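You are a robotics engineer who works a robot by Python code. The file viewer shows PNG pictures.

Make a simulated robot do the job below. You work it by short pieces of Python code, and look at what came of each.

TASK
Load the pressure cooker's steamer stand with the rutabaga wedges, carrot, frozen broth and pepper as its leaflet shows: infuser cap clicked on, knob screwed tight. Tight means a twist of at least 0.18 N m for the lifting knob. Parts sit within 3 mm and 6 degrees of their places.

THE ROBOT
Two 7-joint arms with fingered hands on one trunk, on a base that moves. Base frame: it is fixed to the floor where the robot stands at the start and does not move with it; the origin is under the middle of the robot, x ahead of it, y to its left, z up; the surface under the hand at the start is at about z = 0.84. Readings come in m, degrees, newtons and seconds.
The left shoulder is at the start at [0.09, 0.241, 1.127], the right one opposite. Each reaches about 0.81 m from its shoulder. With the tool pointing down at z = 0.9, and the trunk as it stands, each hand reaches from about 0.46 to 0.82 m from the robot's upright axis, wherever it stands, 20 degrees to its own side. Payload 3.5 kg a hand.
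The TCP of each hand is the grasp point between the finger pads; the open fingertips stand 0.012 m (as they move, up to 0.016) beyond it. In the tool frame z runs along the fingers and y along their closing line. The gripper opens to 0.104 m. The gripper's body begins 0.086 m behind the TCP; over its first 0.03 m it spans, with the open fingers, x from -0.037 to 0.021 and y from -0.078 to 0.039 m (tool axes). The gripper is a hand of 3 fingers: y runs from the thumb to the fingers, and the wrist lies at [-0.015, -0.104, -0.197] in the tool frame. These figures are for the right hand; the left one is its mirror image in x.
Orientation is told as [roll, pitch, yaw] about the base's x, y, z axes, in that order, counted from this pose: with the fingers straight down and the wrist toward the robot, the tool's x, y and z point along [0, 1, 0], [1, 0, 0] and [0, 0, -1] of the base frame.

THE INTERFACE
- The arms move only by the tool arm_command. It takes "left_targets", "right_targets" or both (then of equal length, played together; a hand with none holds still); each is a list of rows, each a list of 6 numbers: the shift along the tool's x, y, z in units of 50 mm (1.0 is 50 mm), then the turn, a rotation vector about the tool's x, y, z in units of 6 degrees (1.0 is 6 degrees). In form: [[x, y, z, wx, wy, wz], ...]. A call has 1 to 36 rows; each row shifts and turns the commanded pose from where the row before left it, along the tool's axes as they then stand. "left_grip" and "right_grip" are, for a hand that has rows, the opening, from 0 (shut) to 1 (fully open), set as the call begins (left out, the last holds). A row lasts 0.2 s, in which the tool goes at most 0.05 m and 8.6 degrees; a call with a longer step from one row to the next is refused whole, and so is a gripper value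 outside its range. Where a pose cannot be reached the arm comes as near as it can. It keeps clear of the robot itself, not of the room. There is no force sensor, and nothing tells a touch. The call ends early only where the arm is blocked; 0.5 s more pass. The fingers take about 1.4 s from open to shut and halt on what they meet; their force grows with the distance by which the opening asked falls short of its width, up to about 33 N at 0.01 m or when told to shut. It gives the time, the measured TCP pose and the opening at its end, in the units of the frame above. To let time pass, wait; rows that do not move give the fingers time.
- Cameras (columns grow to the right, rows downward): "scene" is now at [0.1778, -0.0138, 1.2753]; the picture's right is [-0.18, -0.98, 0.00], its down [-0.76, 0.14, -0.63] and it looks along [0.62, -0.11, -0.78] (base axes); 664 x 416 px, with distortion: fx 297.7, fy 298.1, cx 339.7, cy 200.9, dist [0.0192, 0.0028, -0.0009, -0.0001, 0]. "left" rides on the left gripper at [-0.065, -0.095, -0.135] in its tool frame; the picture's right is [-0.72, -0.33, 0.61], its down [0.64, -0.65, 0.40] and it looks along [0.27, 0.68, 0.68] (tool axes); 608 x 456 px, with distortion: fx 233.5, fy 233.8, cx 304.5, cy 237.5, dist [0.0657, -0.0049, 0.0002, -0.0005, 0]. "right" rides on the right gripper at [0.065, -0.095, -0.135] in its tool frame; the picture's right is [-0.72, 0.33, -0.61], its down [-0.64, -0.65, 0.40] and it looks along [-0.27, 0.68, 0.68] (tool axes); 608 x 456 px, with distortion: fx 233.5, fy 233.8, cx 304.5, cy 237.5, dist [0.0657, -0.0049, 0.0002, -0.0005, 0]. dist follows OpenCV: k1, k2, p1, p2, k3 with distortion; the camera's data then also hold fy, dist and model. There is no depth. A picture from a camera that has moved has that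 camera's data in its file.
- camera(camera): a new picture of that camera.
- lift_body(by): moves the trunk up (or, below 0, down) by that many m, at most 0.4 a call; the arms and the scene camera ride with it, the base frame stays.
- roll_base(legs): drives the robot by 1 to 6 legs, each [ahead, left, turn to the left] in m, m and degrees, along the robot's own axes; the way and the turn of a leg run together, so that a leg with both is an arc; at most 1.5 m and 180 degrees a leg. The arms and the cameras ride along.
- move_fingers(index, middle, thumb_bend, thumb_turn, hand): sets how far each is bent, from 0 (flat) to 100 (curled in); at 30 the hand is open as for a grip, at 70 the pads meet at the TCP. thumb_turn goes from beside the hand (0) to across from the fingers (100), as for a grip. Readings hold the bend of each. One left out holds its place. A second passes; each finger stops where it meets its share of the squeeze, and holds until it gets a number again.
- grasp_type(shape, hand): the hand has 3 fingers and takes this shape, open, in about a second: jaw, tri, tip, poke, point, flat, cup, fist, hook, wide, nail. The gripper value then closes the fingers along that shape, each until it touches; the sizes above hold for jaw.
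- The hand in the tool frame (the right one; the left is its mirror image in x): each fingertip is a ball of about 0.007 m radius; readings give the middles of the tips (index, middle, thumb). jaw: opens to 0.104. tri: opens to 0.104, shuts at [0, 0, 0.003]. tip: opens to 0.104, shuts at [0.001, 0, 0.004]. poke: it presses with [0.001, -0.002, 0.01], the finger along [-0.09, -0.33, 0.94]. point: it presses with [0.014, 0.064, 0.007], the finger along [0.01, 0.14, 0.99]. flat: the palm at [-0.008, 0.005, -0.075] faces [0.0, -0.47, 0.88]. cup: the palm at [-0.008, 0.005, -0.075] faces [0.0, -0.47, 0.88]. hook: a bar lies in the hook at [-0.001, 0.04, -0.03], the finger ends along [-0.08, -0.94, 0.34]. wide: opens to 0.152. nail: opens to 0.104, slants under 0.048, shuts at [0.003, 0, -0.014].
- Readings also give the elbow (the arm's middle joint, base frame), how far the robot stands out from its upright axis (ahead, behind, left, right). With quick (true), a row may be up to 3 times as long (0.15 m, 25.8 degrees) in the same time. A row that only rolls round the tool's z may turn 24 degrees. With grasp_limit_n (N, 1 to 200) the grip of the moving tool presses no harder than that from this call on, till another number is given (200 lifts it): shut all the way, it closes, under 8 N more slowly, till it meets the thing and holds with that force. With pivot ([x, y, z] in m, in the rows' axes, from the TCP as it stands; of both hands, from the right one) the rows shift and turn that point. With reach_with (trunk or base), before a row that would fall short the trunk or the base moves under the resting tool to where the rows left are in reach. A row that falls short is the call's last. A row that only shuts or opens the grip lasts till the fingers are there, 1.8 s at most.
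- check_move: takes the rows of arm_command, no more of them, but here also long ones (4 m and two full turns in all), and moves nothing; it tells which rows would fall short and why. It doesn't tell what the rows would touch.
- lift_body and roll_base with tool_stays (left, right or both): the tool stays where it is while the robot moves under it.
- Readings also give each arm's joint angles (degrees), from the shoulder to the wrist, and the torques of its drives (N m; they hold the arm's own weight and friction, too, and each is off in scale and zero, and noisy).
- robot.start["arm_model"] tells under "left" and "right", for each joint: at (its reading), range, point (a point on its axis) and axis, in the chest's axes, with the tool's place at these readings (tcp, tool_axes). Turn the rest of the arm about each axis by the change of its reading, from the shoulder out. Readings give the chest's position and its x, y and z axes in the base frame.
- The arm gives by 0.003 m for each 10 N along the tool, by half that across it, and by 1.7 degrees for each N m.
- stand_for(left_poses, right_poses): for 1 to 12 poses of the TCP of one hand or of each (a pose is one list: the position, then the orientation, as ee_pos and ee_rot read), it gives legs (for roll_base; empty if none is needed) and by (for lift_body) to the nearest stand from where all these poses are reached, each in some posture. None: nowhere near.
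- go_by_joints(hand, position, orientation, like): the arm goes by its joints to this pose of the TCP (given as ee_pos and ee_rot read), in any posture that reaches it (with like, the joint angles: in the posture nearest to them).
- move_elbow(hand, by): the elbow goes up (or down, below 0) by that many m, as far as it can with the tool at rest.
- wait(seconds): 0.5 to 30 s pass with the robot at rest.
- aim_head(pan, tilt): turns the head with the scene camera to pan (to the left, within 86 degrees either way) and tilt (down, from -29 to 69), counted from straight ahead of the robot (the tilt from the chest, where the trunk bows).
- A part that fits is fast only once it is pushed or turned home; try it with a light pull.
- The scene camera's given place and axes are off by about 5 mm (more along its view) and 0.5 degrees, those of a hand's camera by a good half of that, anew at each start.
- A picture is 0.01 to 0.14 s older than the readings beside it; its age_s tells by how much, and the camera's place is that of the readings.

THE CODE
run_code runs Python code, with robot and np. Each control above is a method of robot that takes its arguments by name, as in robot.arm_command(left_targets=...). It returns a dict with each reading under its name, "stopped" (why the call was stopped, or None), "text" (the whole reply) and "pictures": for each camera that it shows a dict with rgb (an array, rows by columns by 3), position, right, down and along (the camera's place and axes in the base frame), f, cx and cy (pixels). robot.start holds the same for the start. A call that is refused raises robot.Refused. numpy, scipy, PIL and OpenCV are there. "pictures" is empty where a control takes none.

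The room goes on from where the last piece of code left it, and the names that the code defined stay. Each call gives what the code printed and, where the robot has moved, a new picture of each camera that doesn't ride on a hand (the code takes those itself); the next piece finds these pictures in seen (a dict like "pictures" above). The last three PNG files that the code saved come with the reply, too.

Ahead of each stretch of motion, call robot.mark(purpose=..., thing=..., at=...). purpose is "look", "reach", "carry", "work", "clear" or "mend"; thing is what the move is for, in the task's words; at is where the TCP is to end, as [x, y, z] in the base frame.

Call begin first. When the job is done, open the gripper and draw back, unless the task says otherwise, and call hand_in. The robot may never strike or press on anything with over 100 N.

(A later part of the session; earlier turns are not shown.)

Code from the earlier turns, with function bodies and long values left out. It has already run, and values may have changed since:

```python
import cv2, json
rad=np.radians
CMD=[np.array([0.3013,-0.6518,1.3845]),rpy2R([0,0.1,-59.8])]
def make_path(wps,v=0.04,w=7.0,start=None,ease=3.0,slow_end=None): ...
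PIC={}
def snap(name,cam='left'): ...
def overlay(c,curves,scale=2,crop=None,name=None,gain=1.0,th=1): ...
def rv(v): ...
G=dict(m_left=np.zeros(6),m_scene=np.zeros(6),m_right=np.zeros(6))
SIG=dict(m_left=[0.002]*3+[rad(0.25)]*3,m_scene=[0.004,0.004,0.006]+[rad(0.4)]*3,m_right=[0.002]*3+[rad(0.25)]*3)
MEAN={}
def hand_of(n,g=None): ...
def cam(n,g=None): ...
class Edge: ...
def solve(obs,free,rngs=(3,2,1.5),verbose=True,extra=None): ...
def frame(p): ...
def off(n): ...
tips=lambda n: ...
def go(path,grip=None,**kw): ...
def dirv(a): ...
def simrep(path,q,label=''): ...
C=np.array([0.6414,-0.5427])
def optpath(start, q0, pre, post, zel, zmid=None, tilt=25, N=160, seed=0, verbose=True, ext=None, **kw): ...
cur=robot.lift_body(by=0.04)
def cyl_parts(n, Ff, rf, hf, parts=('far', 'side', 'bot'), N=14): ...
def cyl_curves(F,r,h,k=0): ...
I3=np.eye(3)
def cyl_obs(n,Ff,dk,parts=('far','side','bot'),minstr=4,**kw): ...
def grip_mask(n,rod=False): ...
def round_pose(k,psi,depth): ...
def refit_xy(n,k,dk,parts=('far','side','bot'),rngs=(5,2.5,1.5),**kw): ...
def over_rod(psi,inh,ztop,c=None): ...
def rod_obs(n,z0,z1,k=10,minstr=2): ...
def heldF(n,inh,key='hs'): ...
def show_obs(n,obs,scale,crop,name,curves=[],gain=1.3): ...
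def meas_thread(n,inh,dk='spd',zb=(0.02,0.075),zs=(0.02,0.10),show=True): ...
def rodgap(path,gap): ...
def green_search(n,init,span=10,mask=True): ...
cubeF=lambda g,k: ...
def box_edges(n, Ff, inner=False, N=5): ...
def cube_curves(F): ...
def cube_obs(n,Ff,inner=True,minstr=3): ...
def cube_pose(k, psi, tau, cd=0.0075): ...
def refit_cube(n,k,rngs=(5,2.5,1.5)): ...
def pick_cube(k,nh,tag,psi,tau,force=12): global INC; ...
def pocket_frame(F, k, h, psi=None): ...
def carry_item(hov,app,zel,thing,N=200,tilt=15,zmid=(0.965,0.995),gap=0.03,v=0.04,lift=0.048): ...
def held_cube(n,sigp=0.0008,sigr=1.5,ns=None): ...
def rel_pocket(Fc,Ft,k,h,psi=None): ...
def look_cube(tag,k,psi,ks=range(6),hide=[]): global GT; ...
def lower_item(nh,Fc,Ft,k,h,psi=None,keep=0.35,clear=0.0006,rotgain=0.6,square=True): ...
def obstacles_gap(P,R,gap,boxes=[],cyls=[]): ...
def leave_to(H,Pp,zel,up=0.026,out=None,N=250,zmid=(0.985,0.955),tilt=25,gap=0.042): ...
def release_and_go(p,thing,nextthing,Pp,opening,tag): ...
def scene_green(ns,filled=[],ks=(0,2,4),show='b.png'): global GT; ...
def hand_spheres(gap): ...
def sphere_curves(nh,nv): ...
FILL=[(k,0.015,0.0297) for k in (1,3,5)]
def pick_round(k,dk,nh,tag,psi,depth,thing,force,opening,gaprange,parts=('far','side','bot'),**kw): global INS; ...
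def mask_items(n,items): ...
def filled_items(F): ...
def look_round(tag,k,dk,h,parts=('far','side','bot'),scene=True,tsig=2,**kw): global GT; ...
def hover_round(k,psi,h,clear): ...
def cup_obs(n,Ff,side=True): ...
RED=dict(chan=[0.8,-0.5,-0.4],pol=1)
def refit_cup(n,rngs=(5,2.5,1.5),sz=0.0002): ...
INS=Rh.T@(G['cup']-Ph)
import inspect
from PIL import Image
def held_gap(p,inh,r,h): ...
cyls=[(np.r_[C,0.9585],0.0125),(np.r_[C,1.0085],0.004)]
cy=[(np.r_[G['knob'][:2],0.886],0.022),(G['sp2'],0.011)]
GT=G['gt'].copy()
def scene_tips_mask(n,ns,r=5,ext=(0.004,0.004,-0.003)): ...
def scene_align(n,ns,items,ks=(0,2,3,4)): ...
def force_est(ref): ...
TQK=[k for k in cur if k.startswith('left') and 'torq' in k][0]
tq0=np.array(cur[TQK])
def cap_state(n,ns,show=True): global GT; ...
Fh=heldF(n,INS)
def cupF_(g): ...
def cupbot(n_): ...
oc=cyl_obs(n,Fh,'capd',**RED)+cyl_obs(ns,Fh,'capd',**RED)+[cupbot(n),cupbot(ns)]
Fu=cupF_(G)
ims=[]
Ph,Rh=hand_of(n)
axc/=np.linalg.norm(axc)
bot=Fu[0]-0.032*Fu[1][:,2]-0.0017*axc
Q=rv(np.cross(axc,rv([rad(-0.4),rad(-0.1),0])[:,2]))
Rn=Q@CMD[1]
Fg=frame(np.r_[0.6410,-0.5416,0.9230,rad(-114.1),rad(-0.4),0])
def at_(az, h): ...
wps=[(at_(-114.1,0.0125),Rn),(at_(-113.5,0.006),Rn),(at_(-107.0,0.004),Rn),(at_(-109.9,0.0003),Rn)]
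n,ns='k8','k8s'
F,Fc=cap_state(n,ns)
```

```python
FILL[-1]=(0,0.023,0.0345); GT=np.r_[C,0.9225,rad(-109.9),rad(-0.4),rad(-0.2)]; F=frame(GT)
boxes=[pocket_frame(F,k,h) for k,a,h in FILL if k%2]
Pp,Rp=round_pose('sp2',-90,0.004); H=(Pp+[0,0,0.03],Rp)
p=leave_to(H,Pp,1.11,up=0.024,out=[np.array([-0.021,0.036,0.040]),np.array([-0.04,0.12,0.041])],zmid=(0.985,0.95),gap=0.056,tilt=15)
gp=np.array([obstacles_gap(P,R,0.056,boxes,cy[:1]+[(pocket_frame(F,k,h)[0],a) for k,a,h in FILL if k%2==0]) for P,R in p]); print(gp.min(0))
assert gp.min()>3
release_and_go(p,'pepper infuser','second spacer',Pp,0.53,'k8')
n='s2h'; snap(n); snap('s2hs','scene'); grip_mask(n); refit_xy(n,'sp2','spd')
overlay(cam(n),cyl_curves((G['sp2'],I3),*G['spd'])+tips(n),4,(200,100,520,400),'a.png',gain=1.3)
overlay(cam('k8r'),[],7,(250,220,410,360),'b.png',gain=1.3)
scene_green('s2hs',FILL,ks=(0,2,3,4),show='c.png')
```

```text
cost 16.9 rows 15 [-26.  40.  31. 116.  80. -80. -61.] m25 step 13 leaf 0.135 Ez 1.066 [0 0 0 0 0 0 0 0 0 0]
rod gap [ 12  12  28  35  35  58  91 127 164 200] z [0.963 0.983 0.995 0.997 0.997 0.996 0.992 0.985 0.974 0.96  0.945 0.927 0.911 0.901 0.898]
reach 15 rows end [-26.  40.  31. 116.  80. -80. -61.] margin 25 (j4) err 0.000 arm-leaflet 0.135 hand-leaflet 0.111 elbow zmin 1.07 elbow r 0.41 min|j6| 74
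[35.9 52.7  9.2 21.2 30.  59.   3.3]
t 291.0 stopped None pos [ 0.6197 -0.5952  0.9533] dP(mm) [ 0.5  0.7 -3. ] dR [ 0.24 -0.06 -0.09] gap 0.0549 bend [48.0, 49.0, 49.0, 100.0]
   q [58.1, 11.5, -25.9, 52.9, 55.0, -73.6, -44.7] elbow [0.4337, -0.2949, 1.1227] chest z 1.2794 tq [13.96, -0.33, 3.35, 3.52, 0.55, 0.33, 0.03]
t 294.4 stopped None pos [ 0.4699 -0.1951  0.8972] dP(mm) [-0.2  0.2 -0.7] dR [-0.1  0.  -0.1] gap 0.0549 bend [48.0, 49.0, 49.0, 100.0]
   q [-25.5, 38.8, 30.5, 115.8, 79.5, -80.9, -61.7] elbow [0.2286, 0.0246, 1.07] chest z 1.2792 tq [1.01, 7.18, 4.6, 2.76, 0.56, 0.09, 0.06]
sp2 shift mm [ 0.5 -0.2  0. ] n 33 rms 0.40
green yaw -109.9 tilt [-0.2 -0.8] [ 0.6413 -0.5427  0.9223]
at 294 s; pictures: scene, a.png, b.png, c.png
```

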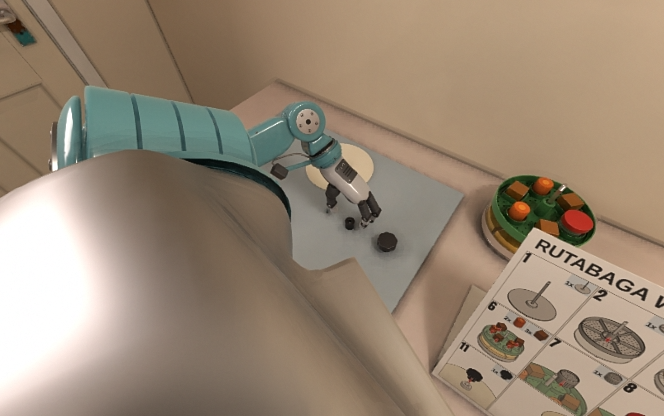

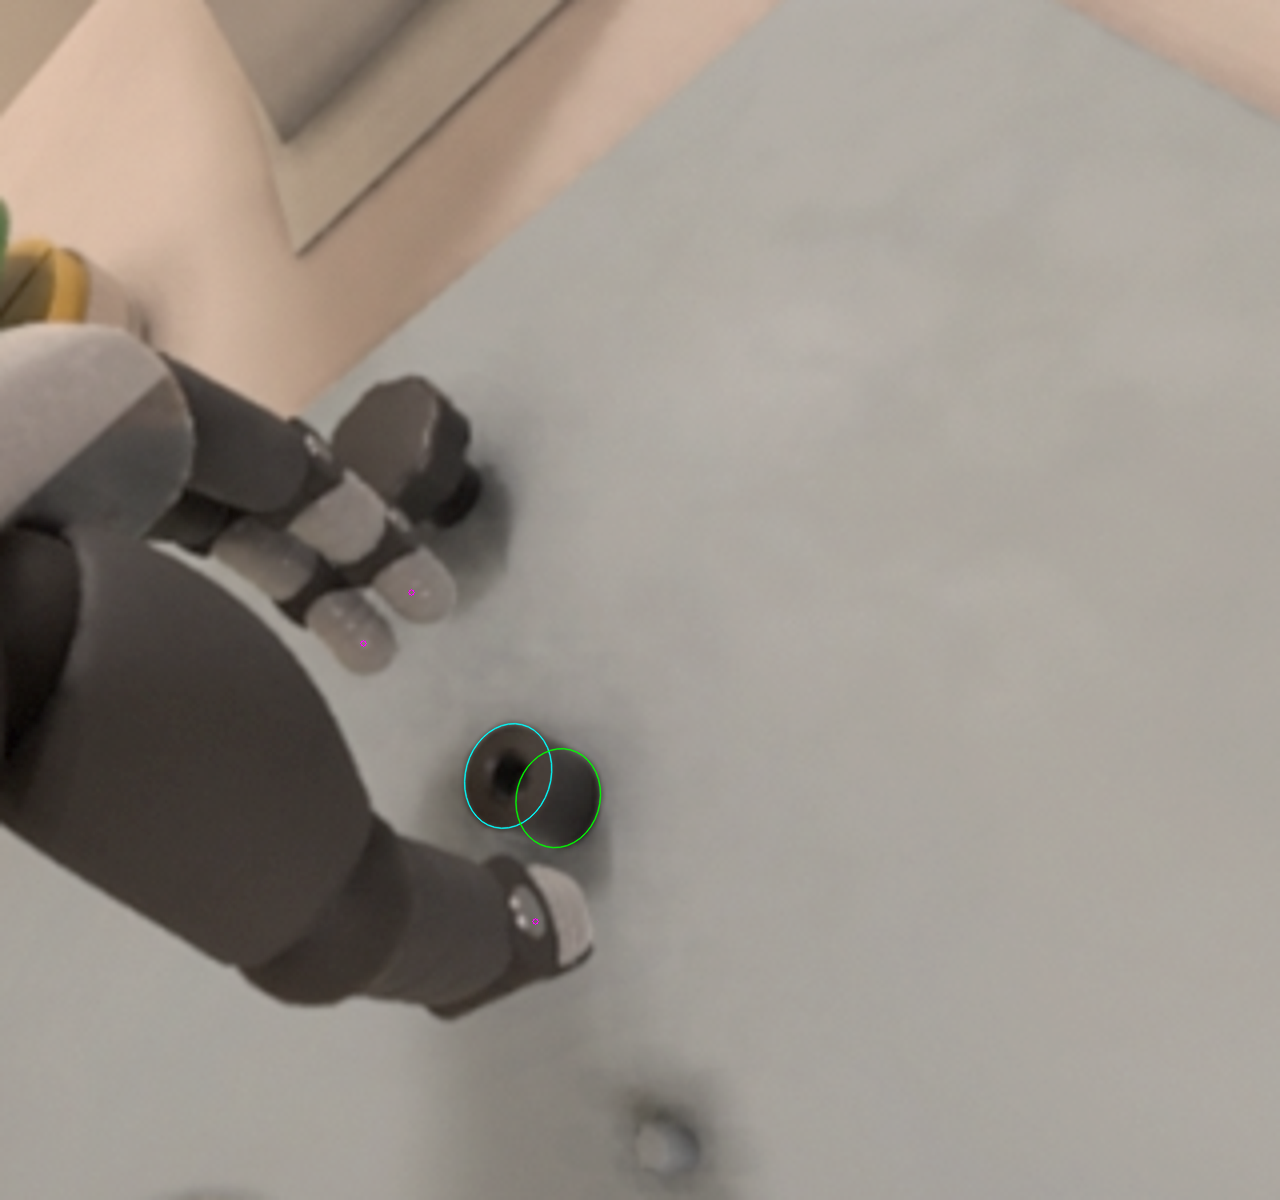

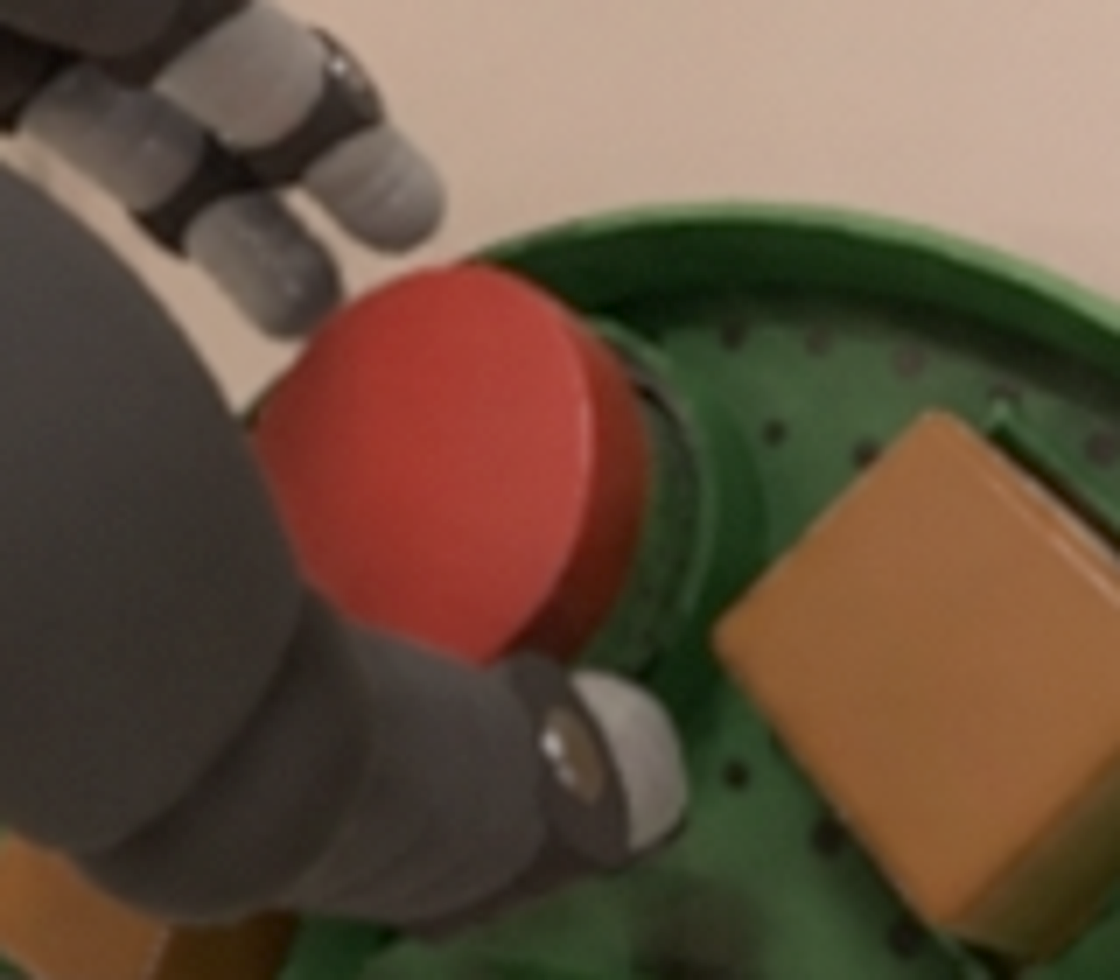

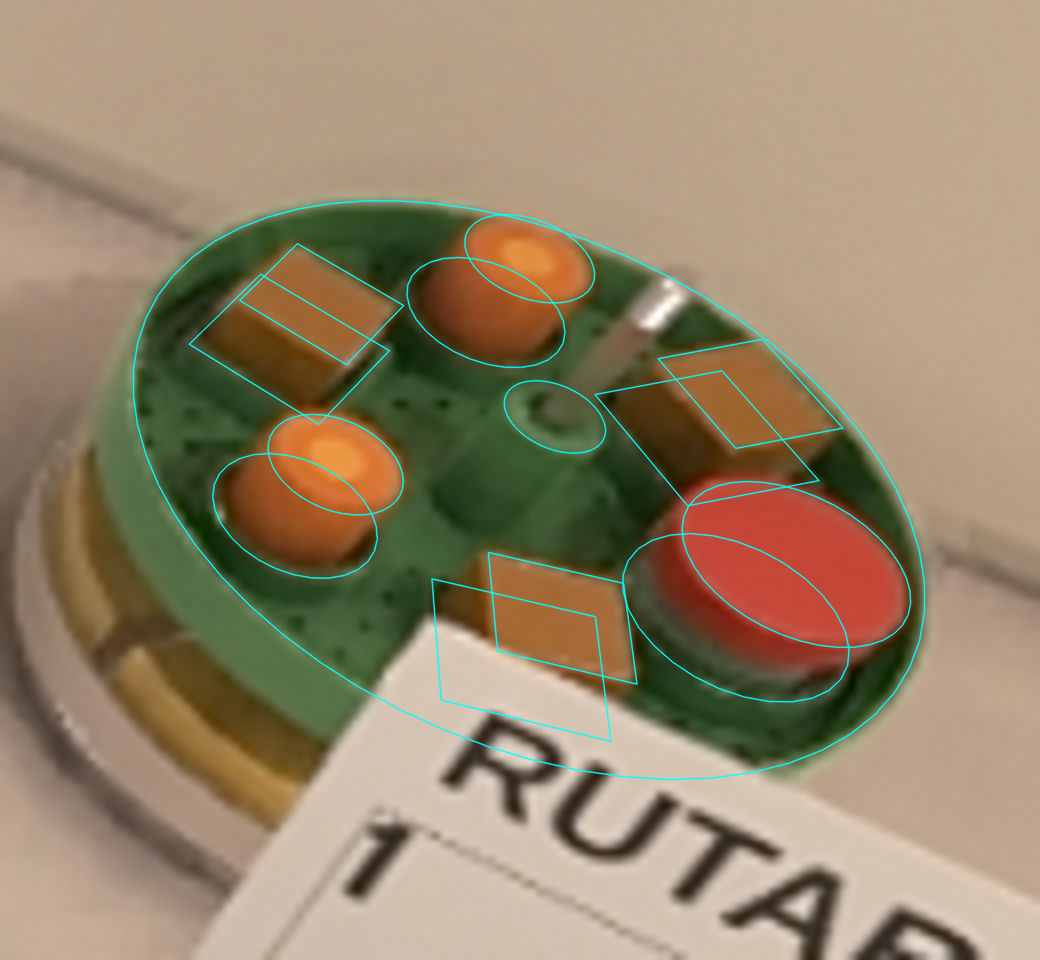

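```python
pick_round('sp2','spd','s2h','s2',-90,0.004,'second spacer',6,0.40,(0.008,0.024))
```

```text
t 295.7 stopped None pos [ 0.4704 -0.1968  0.8677] dP(mm) [-0.7 -1.5 -0.5] dR [ 0.  -0.  -0.1] gap 0.0398 bend [54.0, 54.0, 55.0, 100.0]
   q [-24.4, 37.5, 26.8, 111.6, 77.4, -78.1, -65.4] elbow [0.2285, 0.0184, 1.0631] chest z 1.2792 tq [0.75, 6.75, 5.29, 3.09, 0.56, 0.19, 0.05]
sp2 shift mm [0.  0.6 0.1] n 21 rms 0.64
grasp offset mm [0.1 1.4 0.1]
t 297.2 stopped None pos [ 0.4702 -0.197   0.8672] dP(mm) [-0.9 -1.7 -1. ] dR [ 0.  -0.  -0.2] gap 0.0137 bend [67.0, 66.0, 62.0, 100.0]
   q [-24.4, 37.5, 26.7, 111.5, 77.3, -78.0, -65.4] elbow [0.2285, 0.0184, 1.0631] chest z 1.2792 tq [0.79, 6.36, 4.77, 2.48, 0.52, 0.23, -0.01]
[[-0.0059, 0.0099, 0.0039], [0.011, 0.0113, 0.0046], [-0.0004, -0.0181, 0.0029]]
sp2 shift mm [0.4 1.2 0. ] n 15 rms 0.60
in hand [ 0.0026 -0.0017 -0.0045]
at 297 s; pictures: scene, a.png, b.png
```

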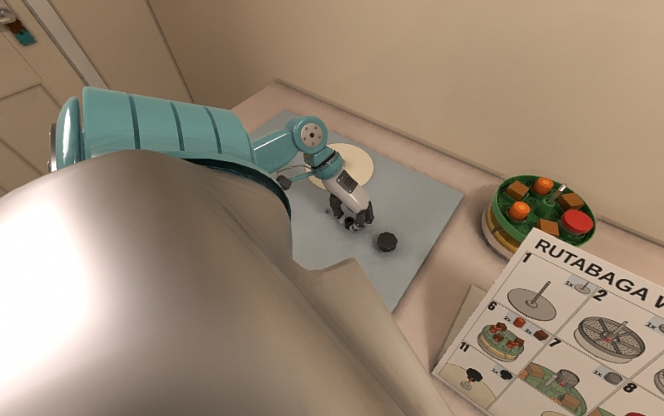

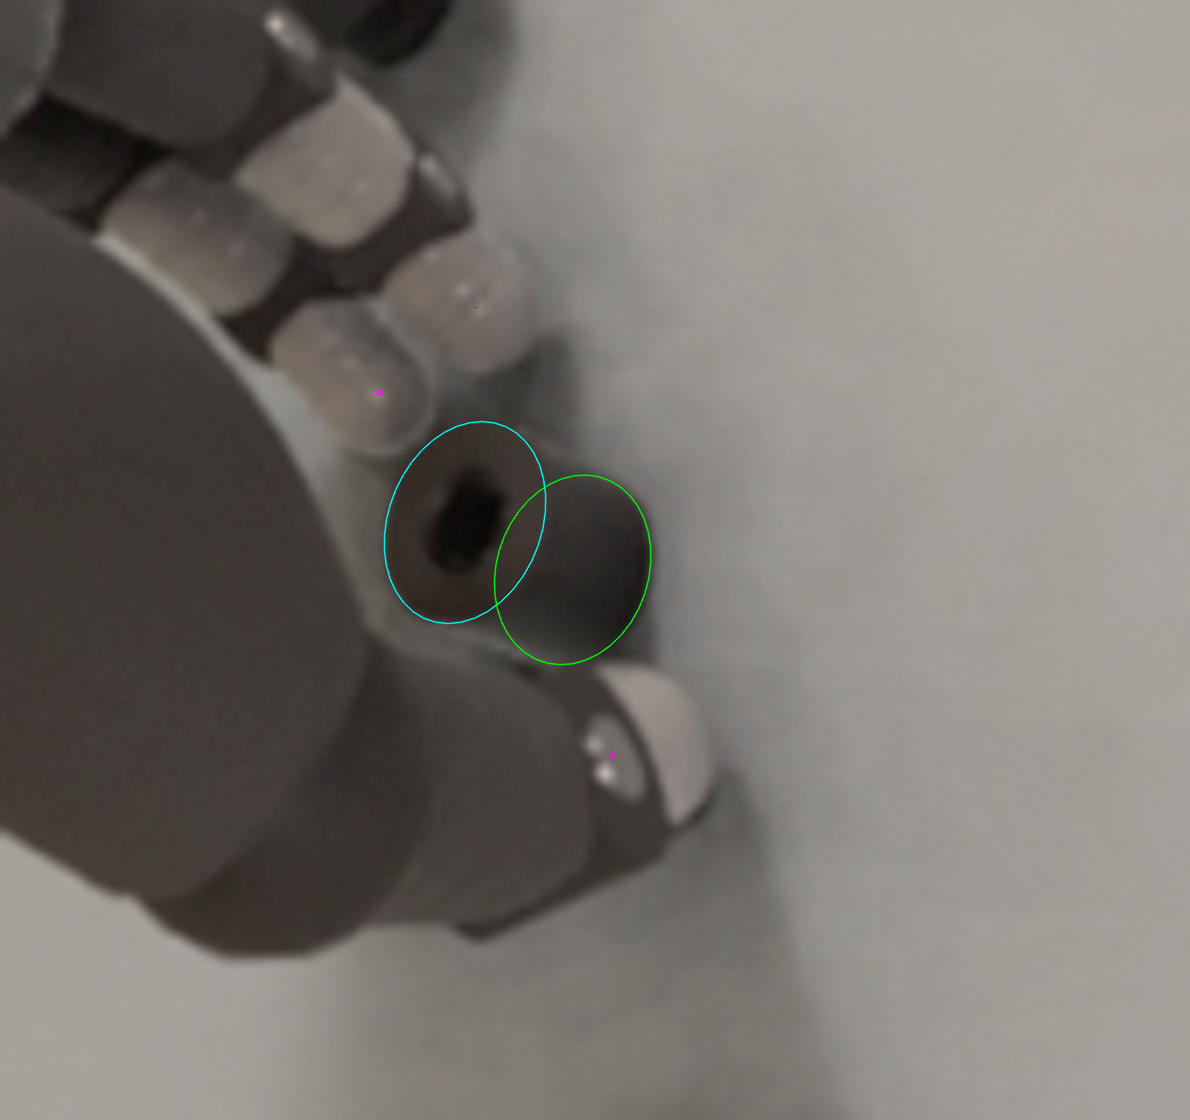

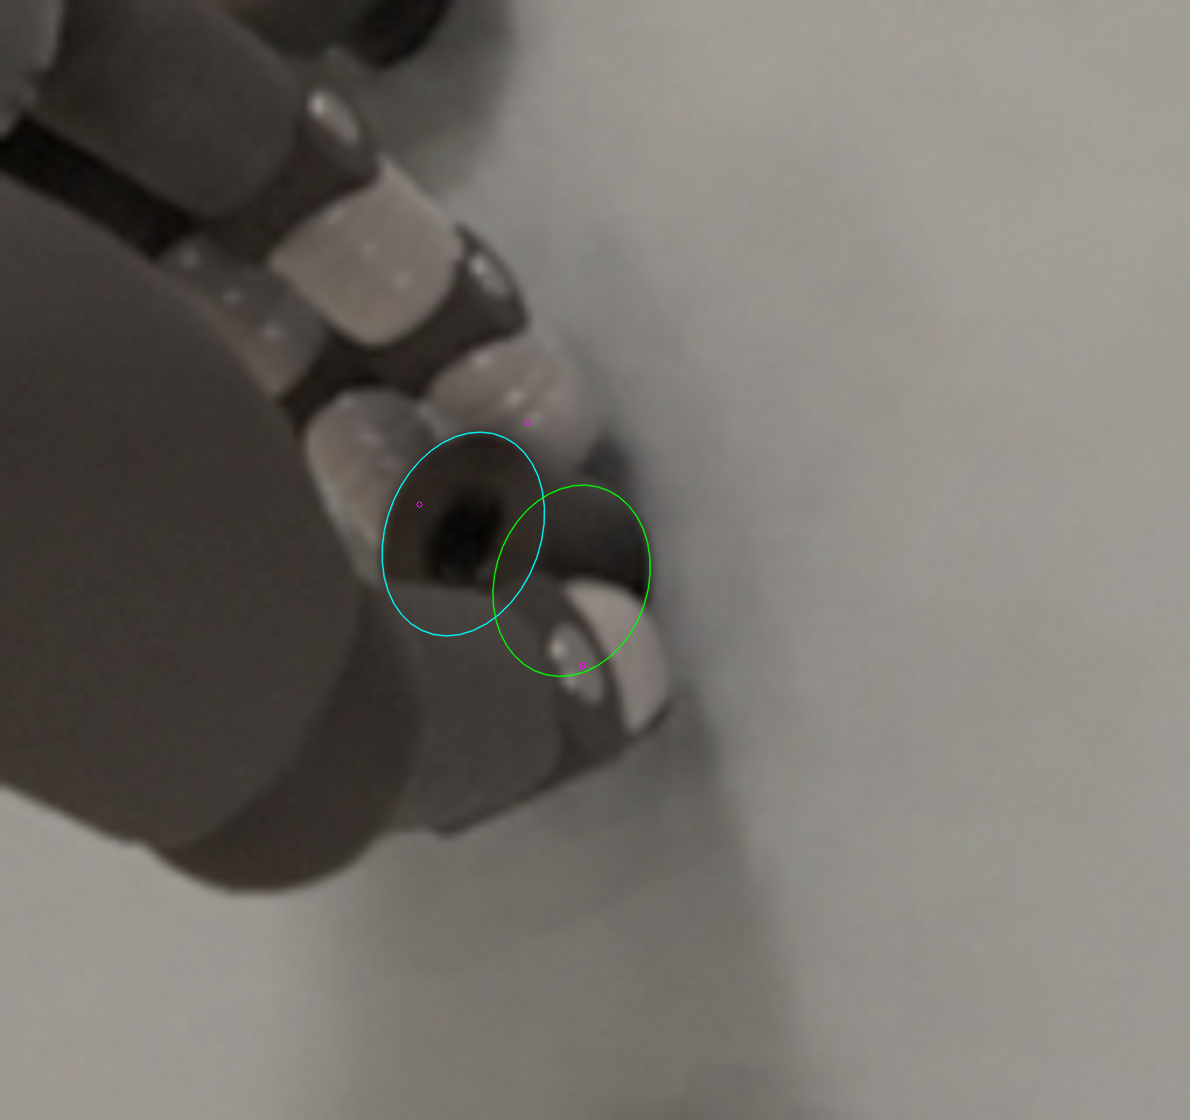

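```python
hov=over_rod(-90,INS,1.0085+0.008+0.020); hov=(hov[0]+[0.001,0.0003,0.0005],hov[1])
P0,R0c=CMD[0].copy(),CMD[1].copy()
p,qe=optpath((P0,R0c),cur['left_joint angles'],[(P0+[0,0,0.018],R0c),(P0+[0.001,-0.001,0.034],R0c)],[(hov[0]+[-0.022,0.05,0.006],hov[1]),hov],1.13,zmid=(0.965,1.015),N=200,tilt=8,v=0.04)
print(rodgap(p,0.014),np.round([a[0] for a in p],3)); simrep(p,cur['left_joint angles'],'carry'); print(held_gap(p,INS,0.0106,0.020))
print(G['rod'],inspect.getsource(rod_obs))
```

```text
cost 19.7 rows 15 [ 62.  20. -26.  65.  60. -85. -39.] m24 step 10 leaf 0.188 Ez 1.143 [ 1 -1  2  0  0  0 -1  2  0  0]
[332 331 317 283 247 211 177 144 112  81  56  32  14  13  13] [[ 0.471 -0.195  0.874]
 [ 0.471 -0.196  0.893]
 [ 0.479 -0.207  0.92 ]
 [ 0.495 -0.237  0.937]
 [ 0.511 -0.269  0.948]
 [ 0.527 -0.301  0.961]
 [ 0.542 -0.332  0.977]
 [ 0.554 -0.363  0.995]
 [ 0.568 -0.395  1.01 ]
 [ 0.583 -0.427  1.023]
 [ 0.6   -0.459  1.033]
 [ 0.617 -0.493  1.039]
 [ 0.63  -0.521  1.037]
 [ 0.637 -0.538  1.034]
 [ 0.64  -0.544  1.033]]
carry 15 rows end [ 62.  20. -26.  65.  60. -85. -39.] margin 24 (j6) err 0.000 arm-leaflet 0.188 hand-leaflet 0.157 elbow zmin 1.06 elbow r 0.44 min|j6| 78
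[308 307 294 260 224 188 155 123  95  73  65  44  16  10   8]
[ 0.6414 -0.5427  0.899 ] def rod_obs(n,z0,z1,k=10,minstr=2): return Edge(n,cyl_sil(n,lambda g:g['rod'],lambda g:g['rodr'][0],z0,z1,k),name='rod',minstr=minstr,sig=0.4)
at 297 s; pictures: none, as the robot has not moved
```

```python
robot.mark(purpose='carry',thing='second spacer',at=list(map(float,hov[0]-[0,0,0.058])))
go(p); n='s2t'; snap(n); snap(n+'s','scene'); print(cur['left_fingertips'])
G['hs']=np.zeros(5); SIG['hs']=[0.001,0.001,0.0007,rad(3),rad(3)]; MEAN['rod']=np.r_[C,0.899]
e,bot=meas_thread(n,INS,zb=(0.065,0.10),zs=(0.065,0.105))
```

```text
t 300.8 stopped None pos [ 0.6402 -0.5433  1.032 ] dP(mm) [ 0.4  0.8 -0.5] dR [ 0.2 -0.2 -0.1] gap 0.0136 bend [68.0, 66.0, 63.0, 100.0]
   q [61.7, 19.7, -25.3, 63.3, 59.2, -84.6, -40.0] elbow [0.4604, -0.2614, 1.1438] chest z 1.2789 tq [13.44, 1.6, 4.06, 3.58, 0.51, 0.41, 0.07]
[[-0.0059, 0.0099, 0.0039], [0.0108, 0.0136, 0.0047], [-0.0002, -0.017, 0.0028]]
s2t/spd:13,0.19 s2ts/spd:15,0.32 s2t/rod:14,0.35 s2ts/rod:27,0.28
hs [ 0.0007  0.0004  0.0001  0.0064 -0.0369] +- [0.0004 0.0005 0.0005 0.0362 0.0247]
rod [ 0.6409 -0.5424  0.899 ] +- [0.0005 0.0005 0.    ]
d_s2t [ 0.3 -0.2  0. ] [ 0. -0. -0.] +- [0.4 0.4 0.5] [0.06 0.06 0.06]
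d_s2ts [-0.   0.3 -0. ] [0.02 0.01 0.02] +- [0.9 0.8 0.9] [0.09 0.07 0.08]
bottom - rod mm [ 3.3 -0.5] bottom z 1.0164 tilt [ 0.4 -2.1] off [-0.3  0.1  0.7]
at 301 s; pictures: scene, a.png, b.png
```

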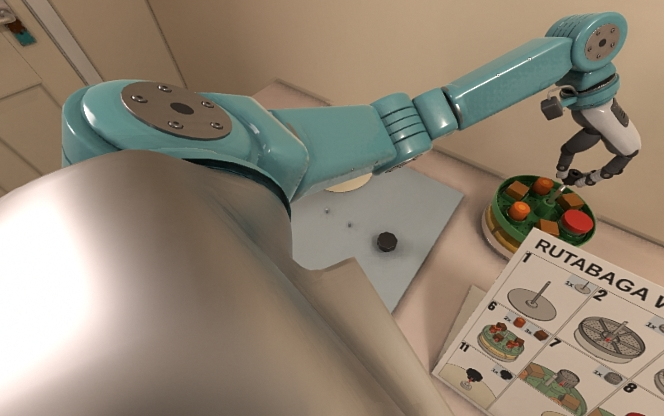

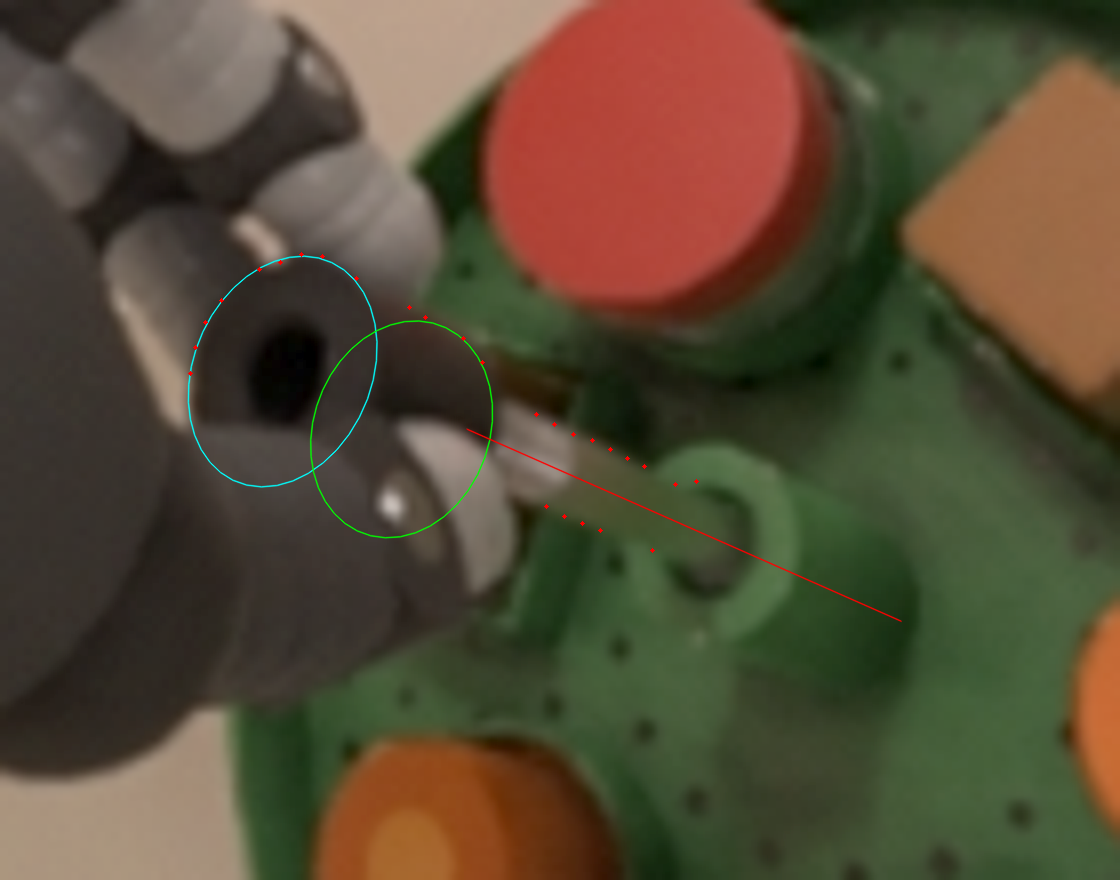

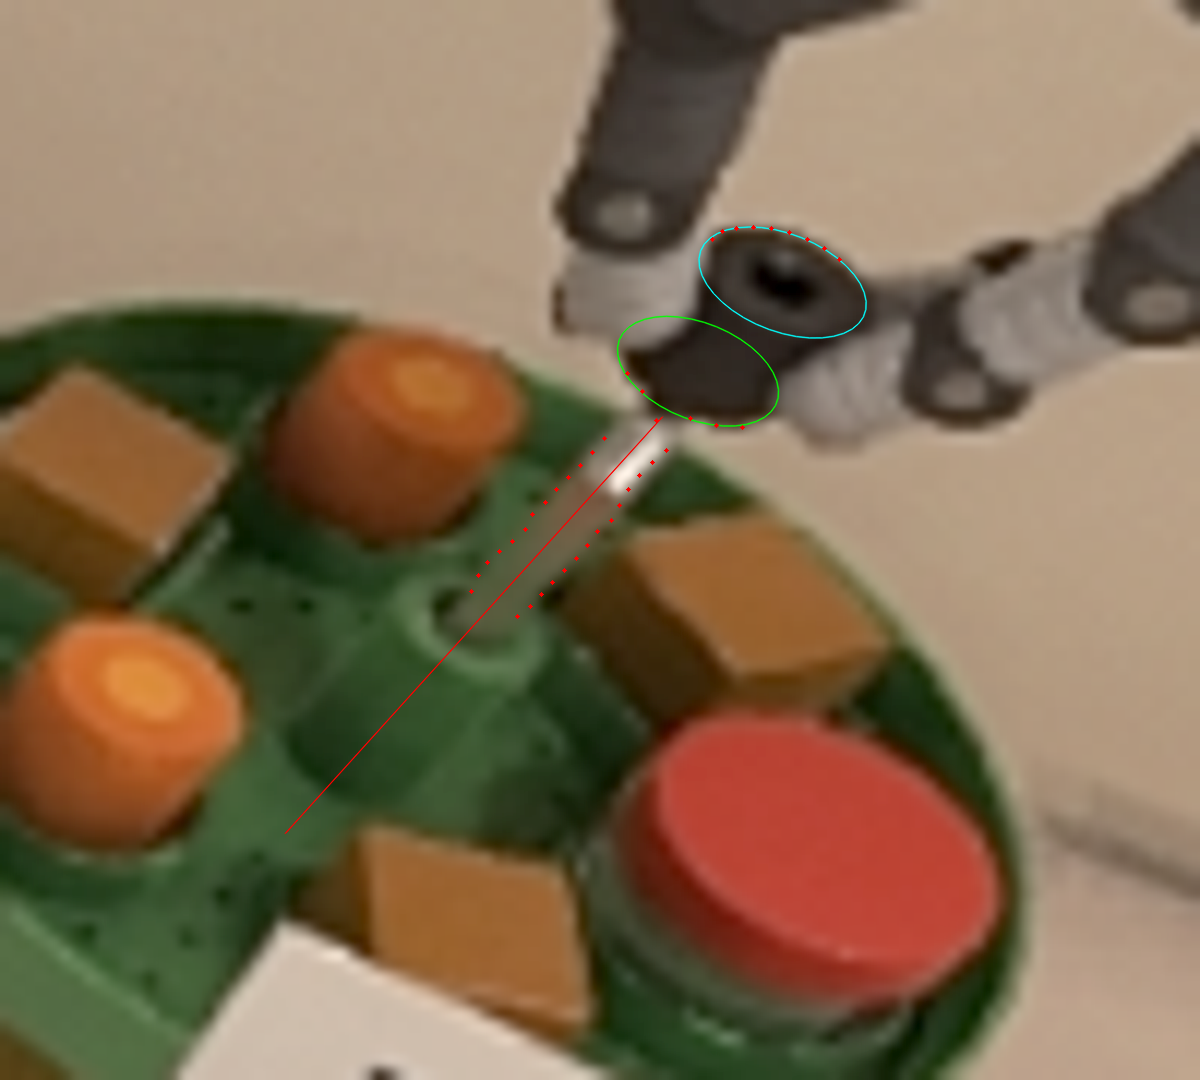

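```python
Q=rv([0,rad(1.0),0]); Ph,Rh=hand_of(n)
tg=CMD[0]+np.r_[-e,1.0105-bot[2]]+(Q-np.eye(3))@(Ph-bot)+[0.0002,0,0.0005]
print(np.round((tg-CMD[0])*1000,1))
go(make_path([(tg,Q@CMD[1])],v=0.004,ease=1.5)); n='s2u'; snap(n); snap(n+'s','scene')
G['hs'][4]+=rad(1.0); MEAN['hs']=G['hs'].copy()*0.6
e,bot=meas_thread(n,INS,zb=(0.065,0.095),zs=(0.065,0.102)); MEAN['hs']=np.zeros(5)
```

```text
[-2.8  0.5 -5.3]
t 301.8 stopped None pos [ 0.6365 -0.5436  1.0252] dP(mm) [-0.4 -0.  -2. ] dR [ 0.1 -0.1 -0. ] gap 0.0136 bend [68.0, 66.0, 63.0, 100.0]
   q [60.9, 19.7, -25.1, 63.6, 59.5, -84.6, -39.7] elbow [0.4601, -0.2568, 1.141] chest z 1.2789 tq [13.76, 1.14, 4.06, 3.58, 0.45, 0.46, 0.04]
s2u/spd:15,0.31 s2us/spd:16,0.18 s2u/rod:10,0.50 s2us/rod:27,0.14
hs [ 0.0006  0.0003 -0.0001  0.0164 -0.0064] +- [0.0004 0.0005 0.0005 0.0338 0.0243]
rod [ 0.6409 -0.5426  0.899 ] +- [0.0005 0.0005 0.    ]
d_s2u [ 0.2 -0.1 -0. ] [ 0.   -0.01 -0.  ] +- [0.4 0.4 0.5] [0.06 0.06 0.06]
d_s2us [0.2 0.2 0. ] [-0.   -0.01  0.02] +- [0.9 0.8 0.9] [0.09 0.07 0.08]
bottom - rod mm [-0.8  0.6] bottom z 1.0107 tilt [ 0.9 -0.4] off [0.3 0.1 1.2]
at 302 s; pictures: scene, a.png, b.png
```

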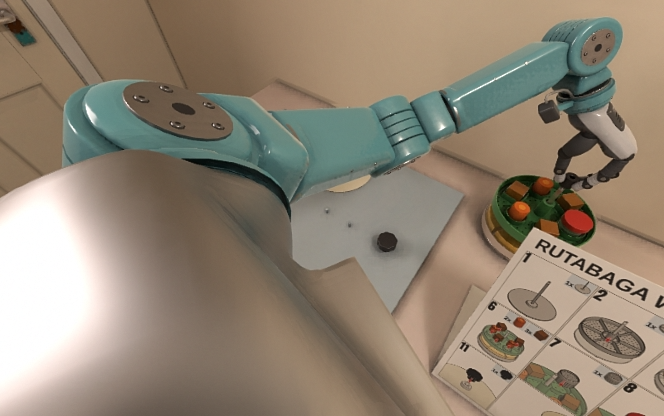

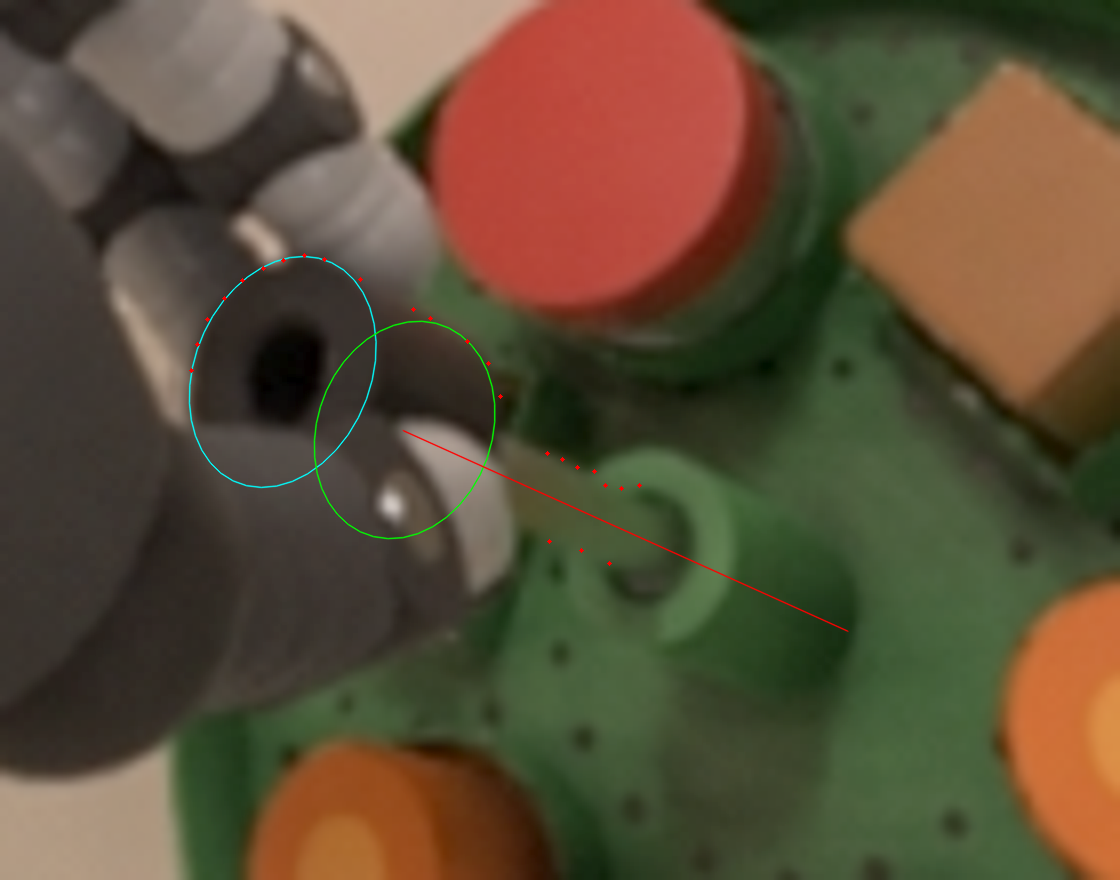

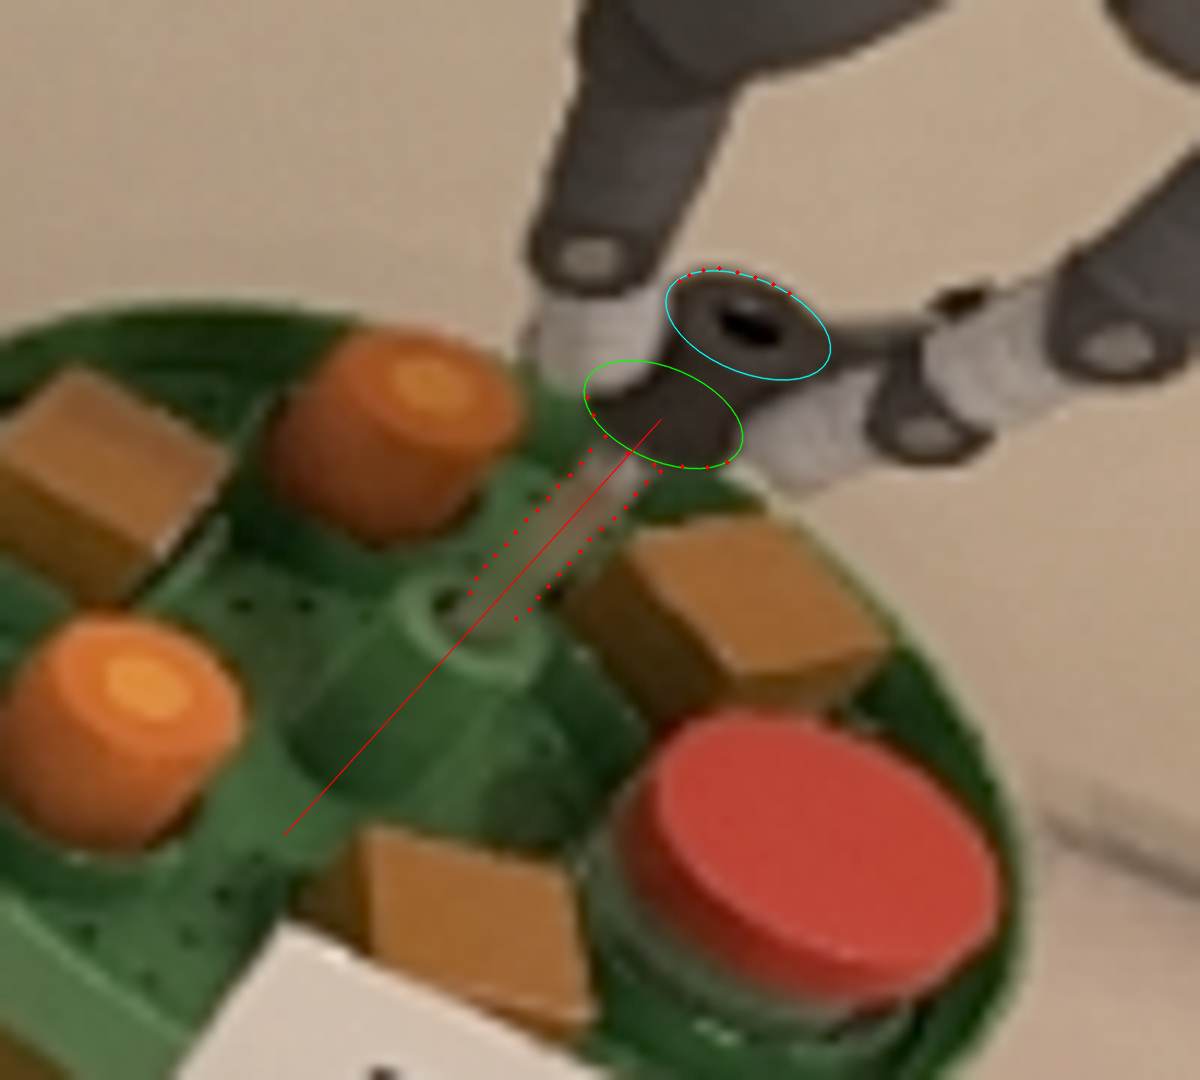

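```python
tq0=np.array(cur[TQK]); P0=CMD[0].copy()
go(make_path([(P0+[0.0008,-0.0005,-0.001],CMD[1]),(P0+[0.001,-0.0005,-0.008],CMD[1])],v=0.003,ease=1.5)); n='s2v'; snap(n); snap(n+'s','scene'); print(force_est(tq0))
e,bot=meas_thread(n,INS,zb=(0.065,0.088),zs=(0.065,0.095))
```

```text
t 303.0 stopped None pos [ 0.6382 -0.5438  1.0171] dP(mm) [ 0.3  0.3 -2.1] dR [-0.  -0.1  0. ] gap 0.0136 bend [68.0, 66.0, 63.0, 100.0]
   q [60.4, 19.7, -25.2, 62.9, 59.5, -83.8, -40.5] elbow [0.4567, -0.2574, 1.1365] chest z 1.2789 tq [13.64, 0.92, 4.44, 3.22, 0.49, 0.41, -0.03]
(array([-0.2,  0.3,  0.3]), array([-0.12, -0.22,  0.38, -0.36,  0.04, -0.05, -0.07]))
s2v/spd:11,0.45 s2vs/spd:12,0.06 s2v/rod:10,0.47 s2vs/rod:28,0.12
hs [ 0.0006  0.0004 -0.0002  0.0113 -0.0217] +- [0.0004 0.0005 0.0005 0.0384 0.0262]
rod [ 0.6412 -0.5428  0.899 ] +- [0.0005 0.0005 0.    ]
d_s2v [ 0.1  0.  -0. ] [ 0. -0. -0.] +- [0.4 0.4 0.5] [0.06 0.06 0.06]
d_s2vs [0.1 0.1 0.1] [ 0.   -0.01  0.01] +- [0.9 0.8 0.9] [0.09 0.07 0.08]
bottom - rod mm [0.6 0.5] bottom z 1.0032 tilt [ 0.7 -1.2] off [-0.2 -0.2  0.8]
at 303 s; pictures: scene, a.png, b.png
```

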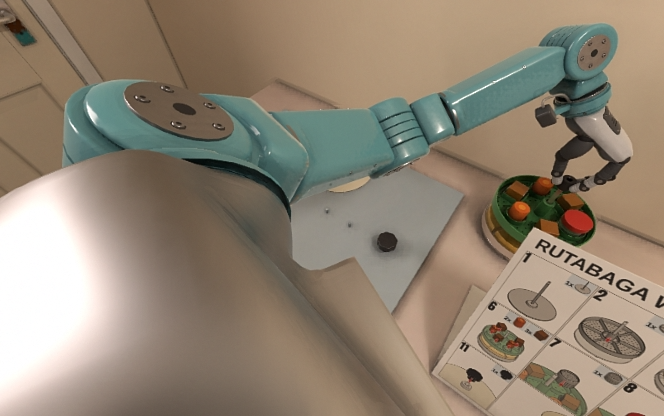

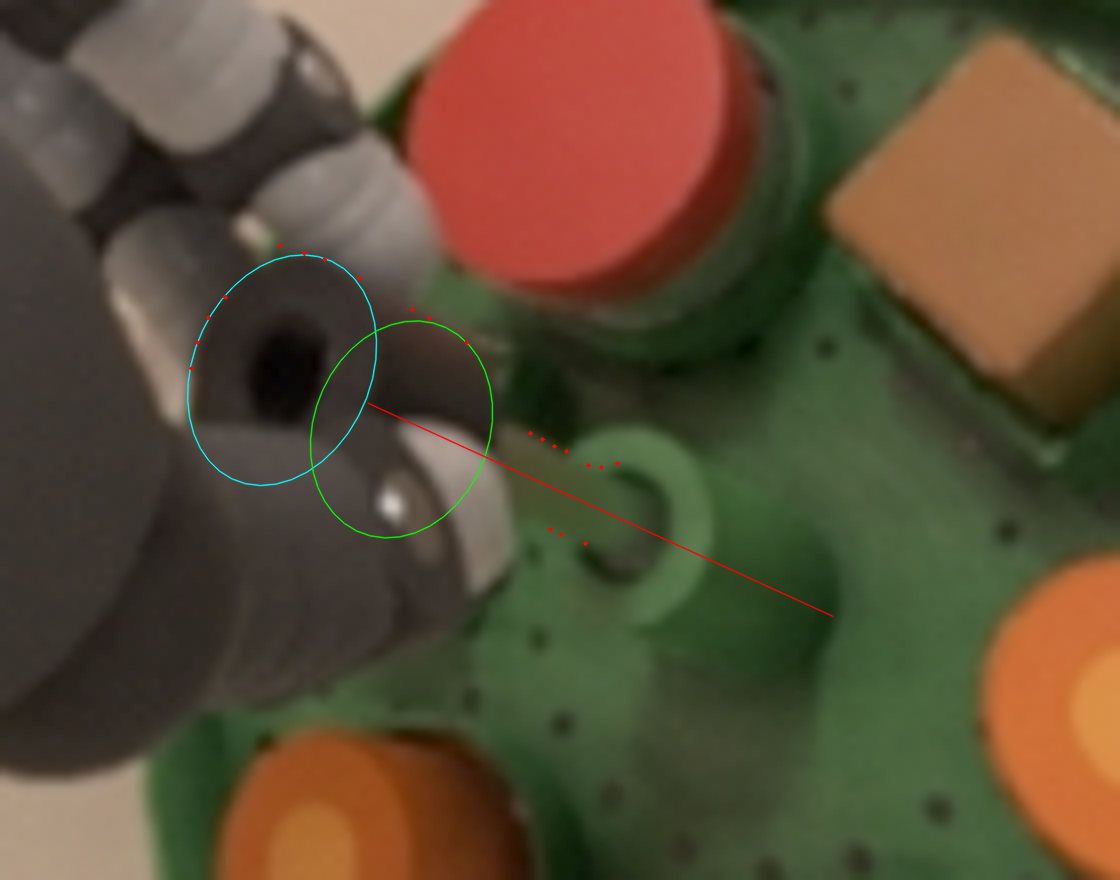

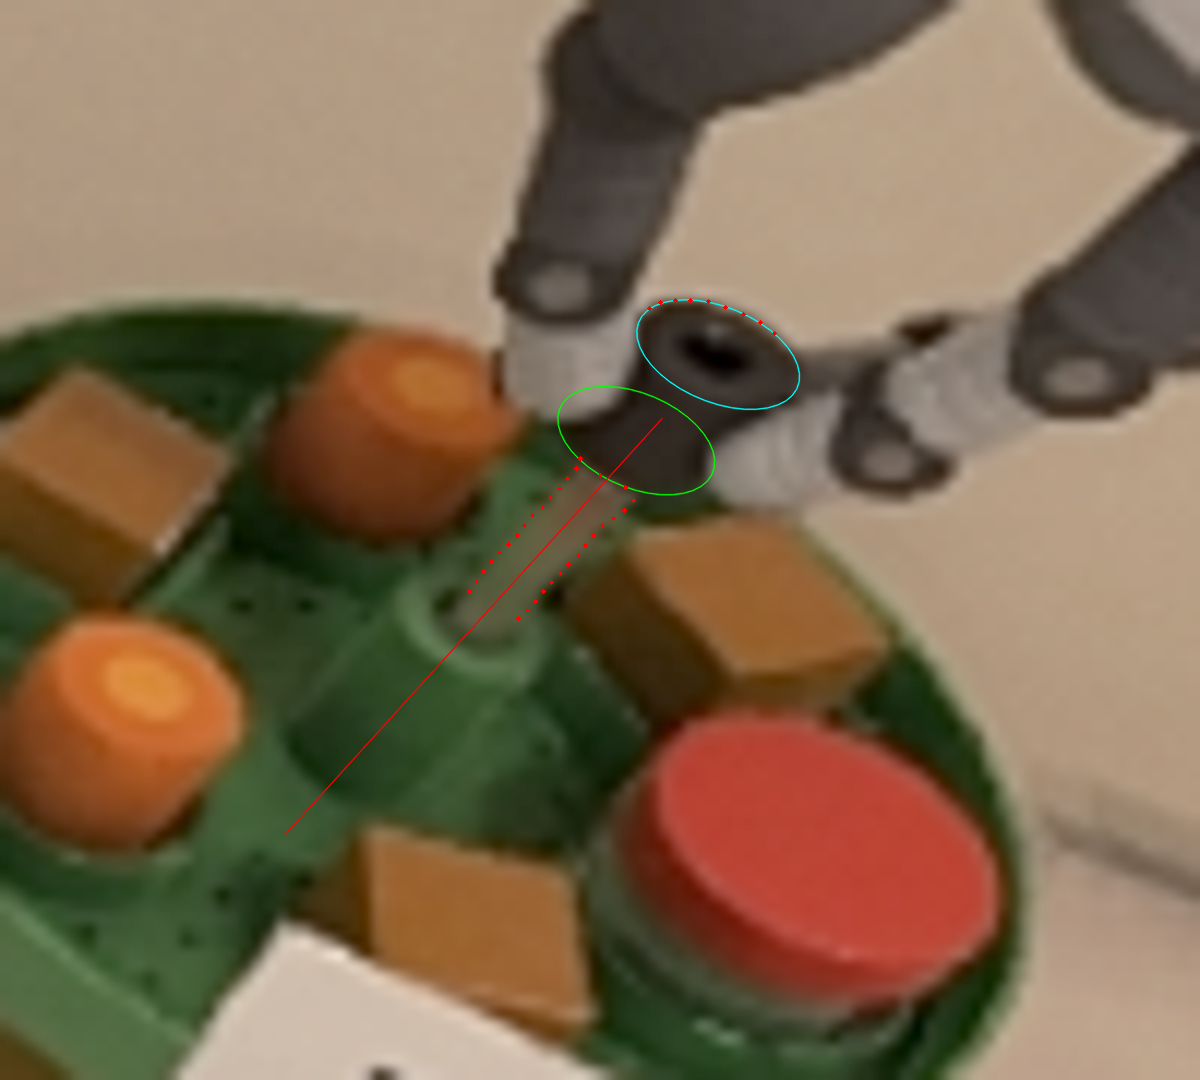

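```python
P0=CMD[0].copy()
go(make_path([(P0+[-0.0001,-0.0002,-0.0440],CMD[1])],v=0.009,ease=2)); n='s2w'; snap(n); snap(n+'s','scene'); print(force_est(tq0),np.round(off(n)[0]*1000,1))
Fs=heldF(n,INS)(G); print('bottom z',Fs[0][2]-0.02)
overlay(cam(n),cyl_curves(Fs,*G['spd']),7,(250,220,410,360),'a.png',gain=1.3)
overlay(cam(n+'s'),[],12,(510,150,610,240),'b.png',gain=1.4)
print(G['lid'],[k for k in G if 'lid' in k or 'knob' in k])
```

```text
t 304.7 stopped None pos [ 0.6376 -0.5434  0.9725] dP(mm) [-0.2  0.9 -2.7] dR [ 0.1 -0.1 -0. ] gap 0.0136 bend [68.0, 66.0, 63.0, 100.0]
   q [57.0, 18.8, -25.5, 59.7, 58.8, -78.9, -44.2] elbow [0.4491, -0.2584, 1.1248] chest z 1.279 tq [13.15, 0.49, 3.81, 3.46, 0.53, 0.42, 0.03]
(array([0.5, 0.9, 1.1]), array([-0.61, -0.65, -0.25, -0.12,  0.08, -0.04, -0.01])) [ 0.7 -0.2  1.1]
bottom z 0.9587228658823487
[ 0.6278 -0.0871  0.8539  0.0899] ['lid', 'knob']
at 305 s; pictures: scene, a.png, b.png
```

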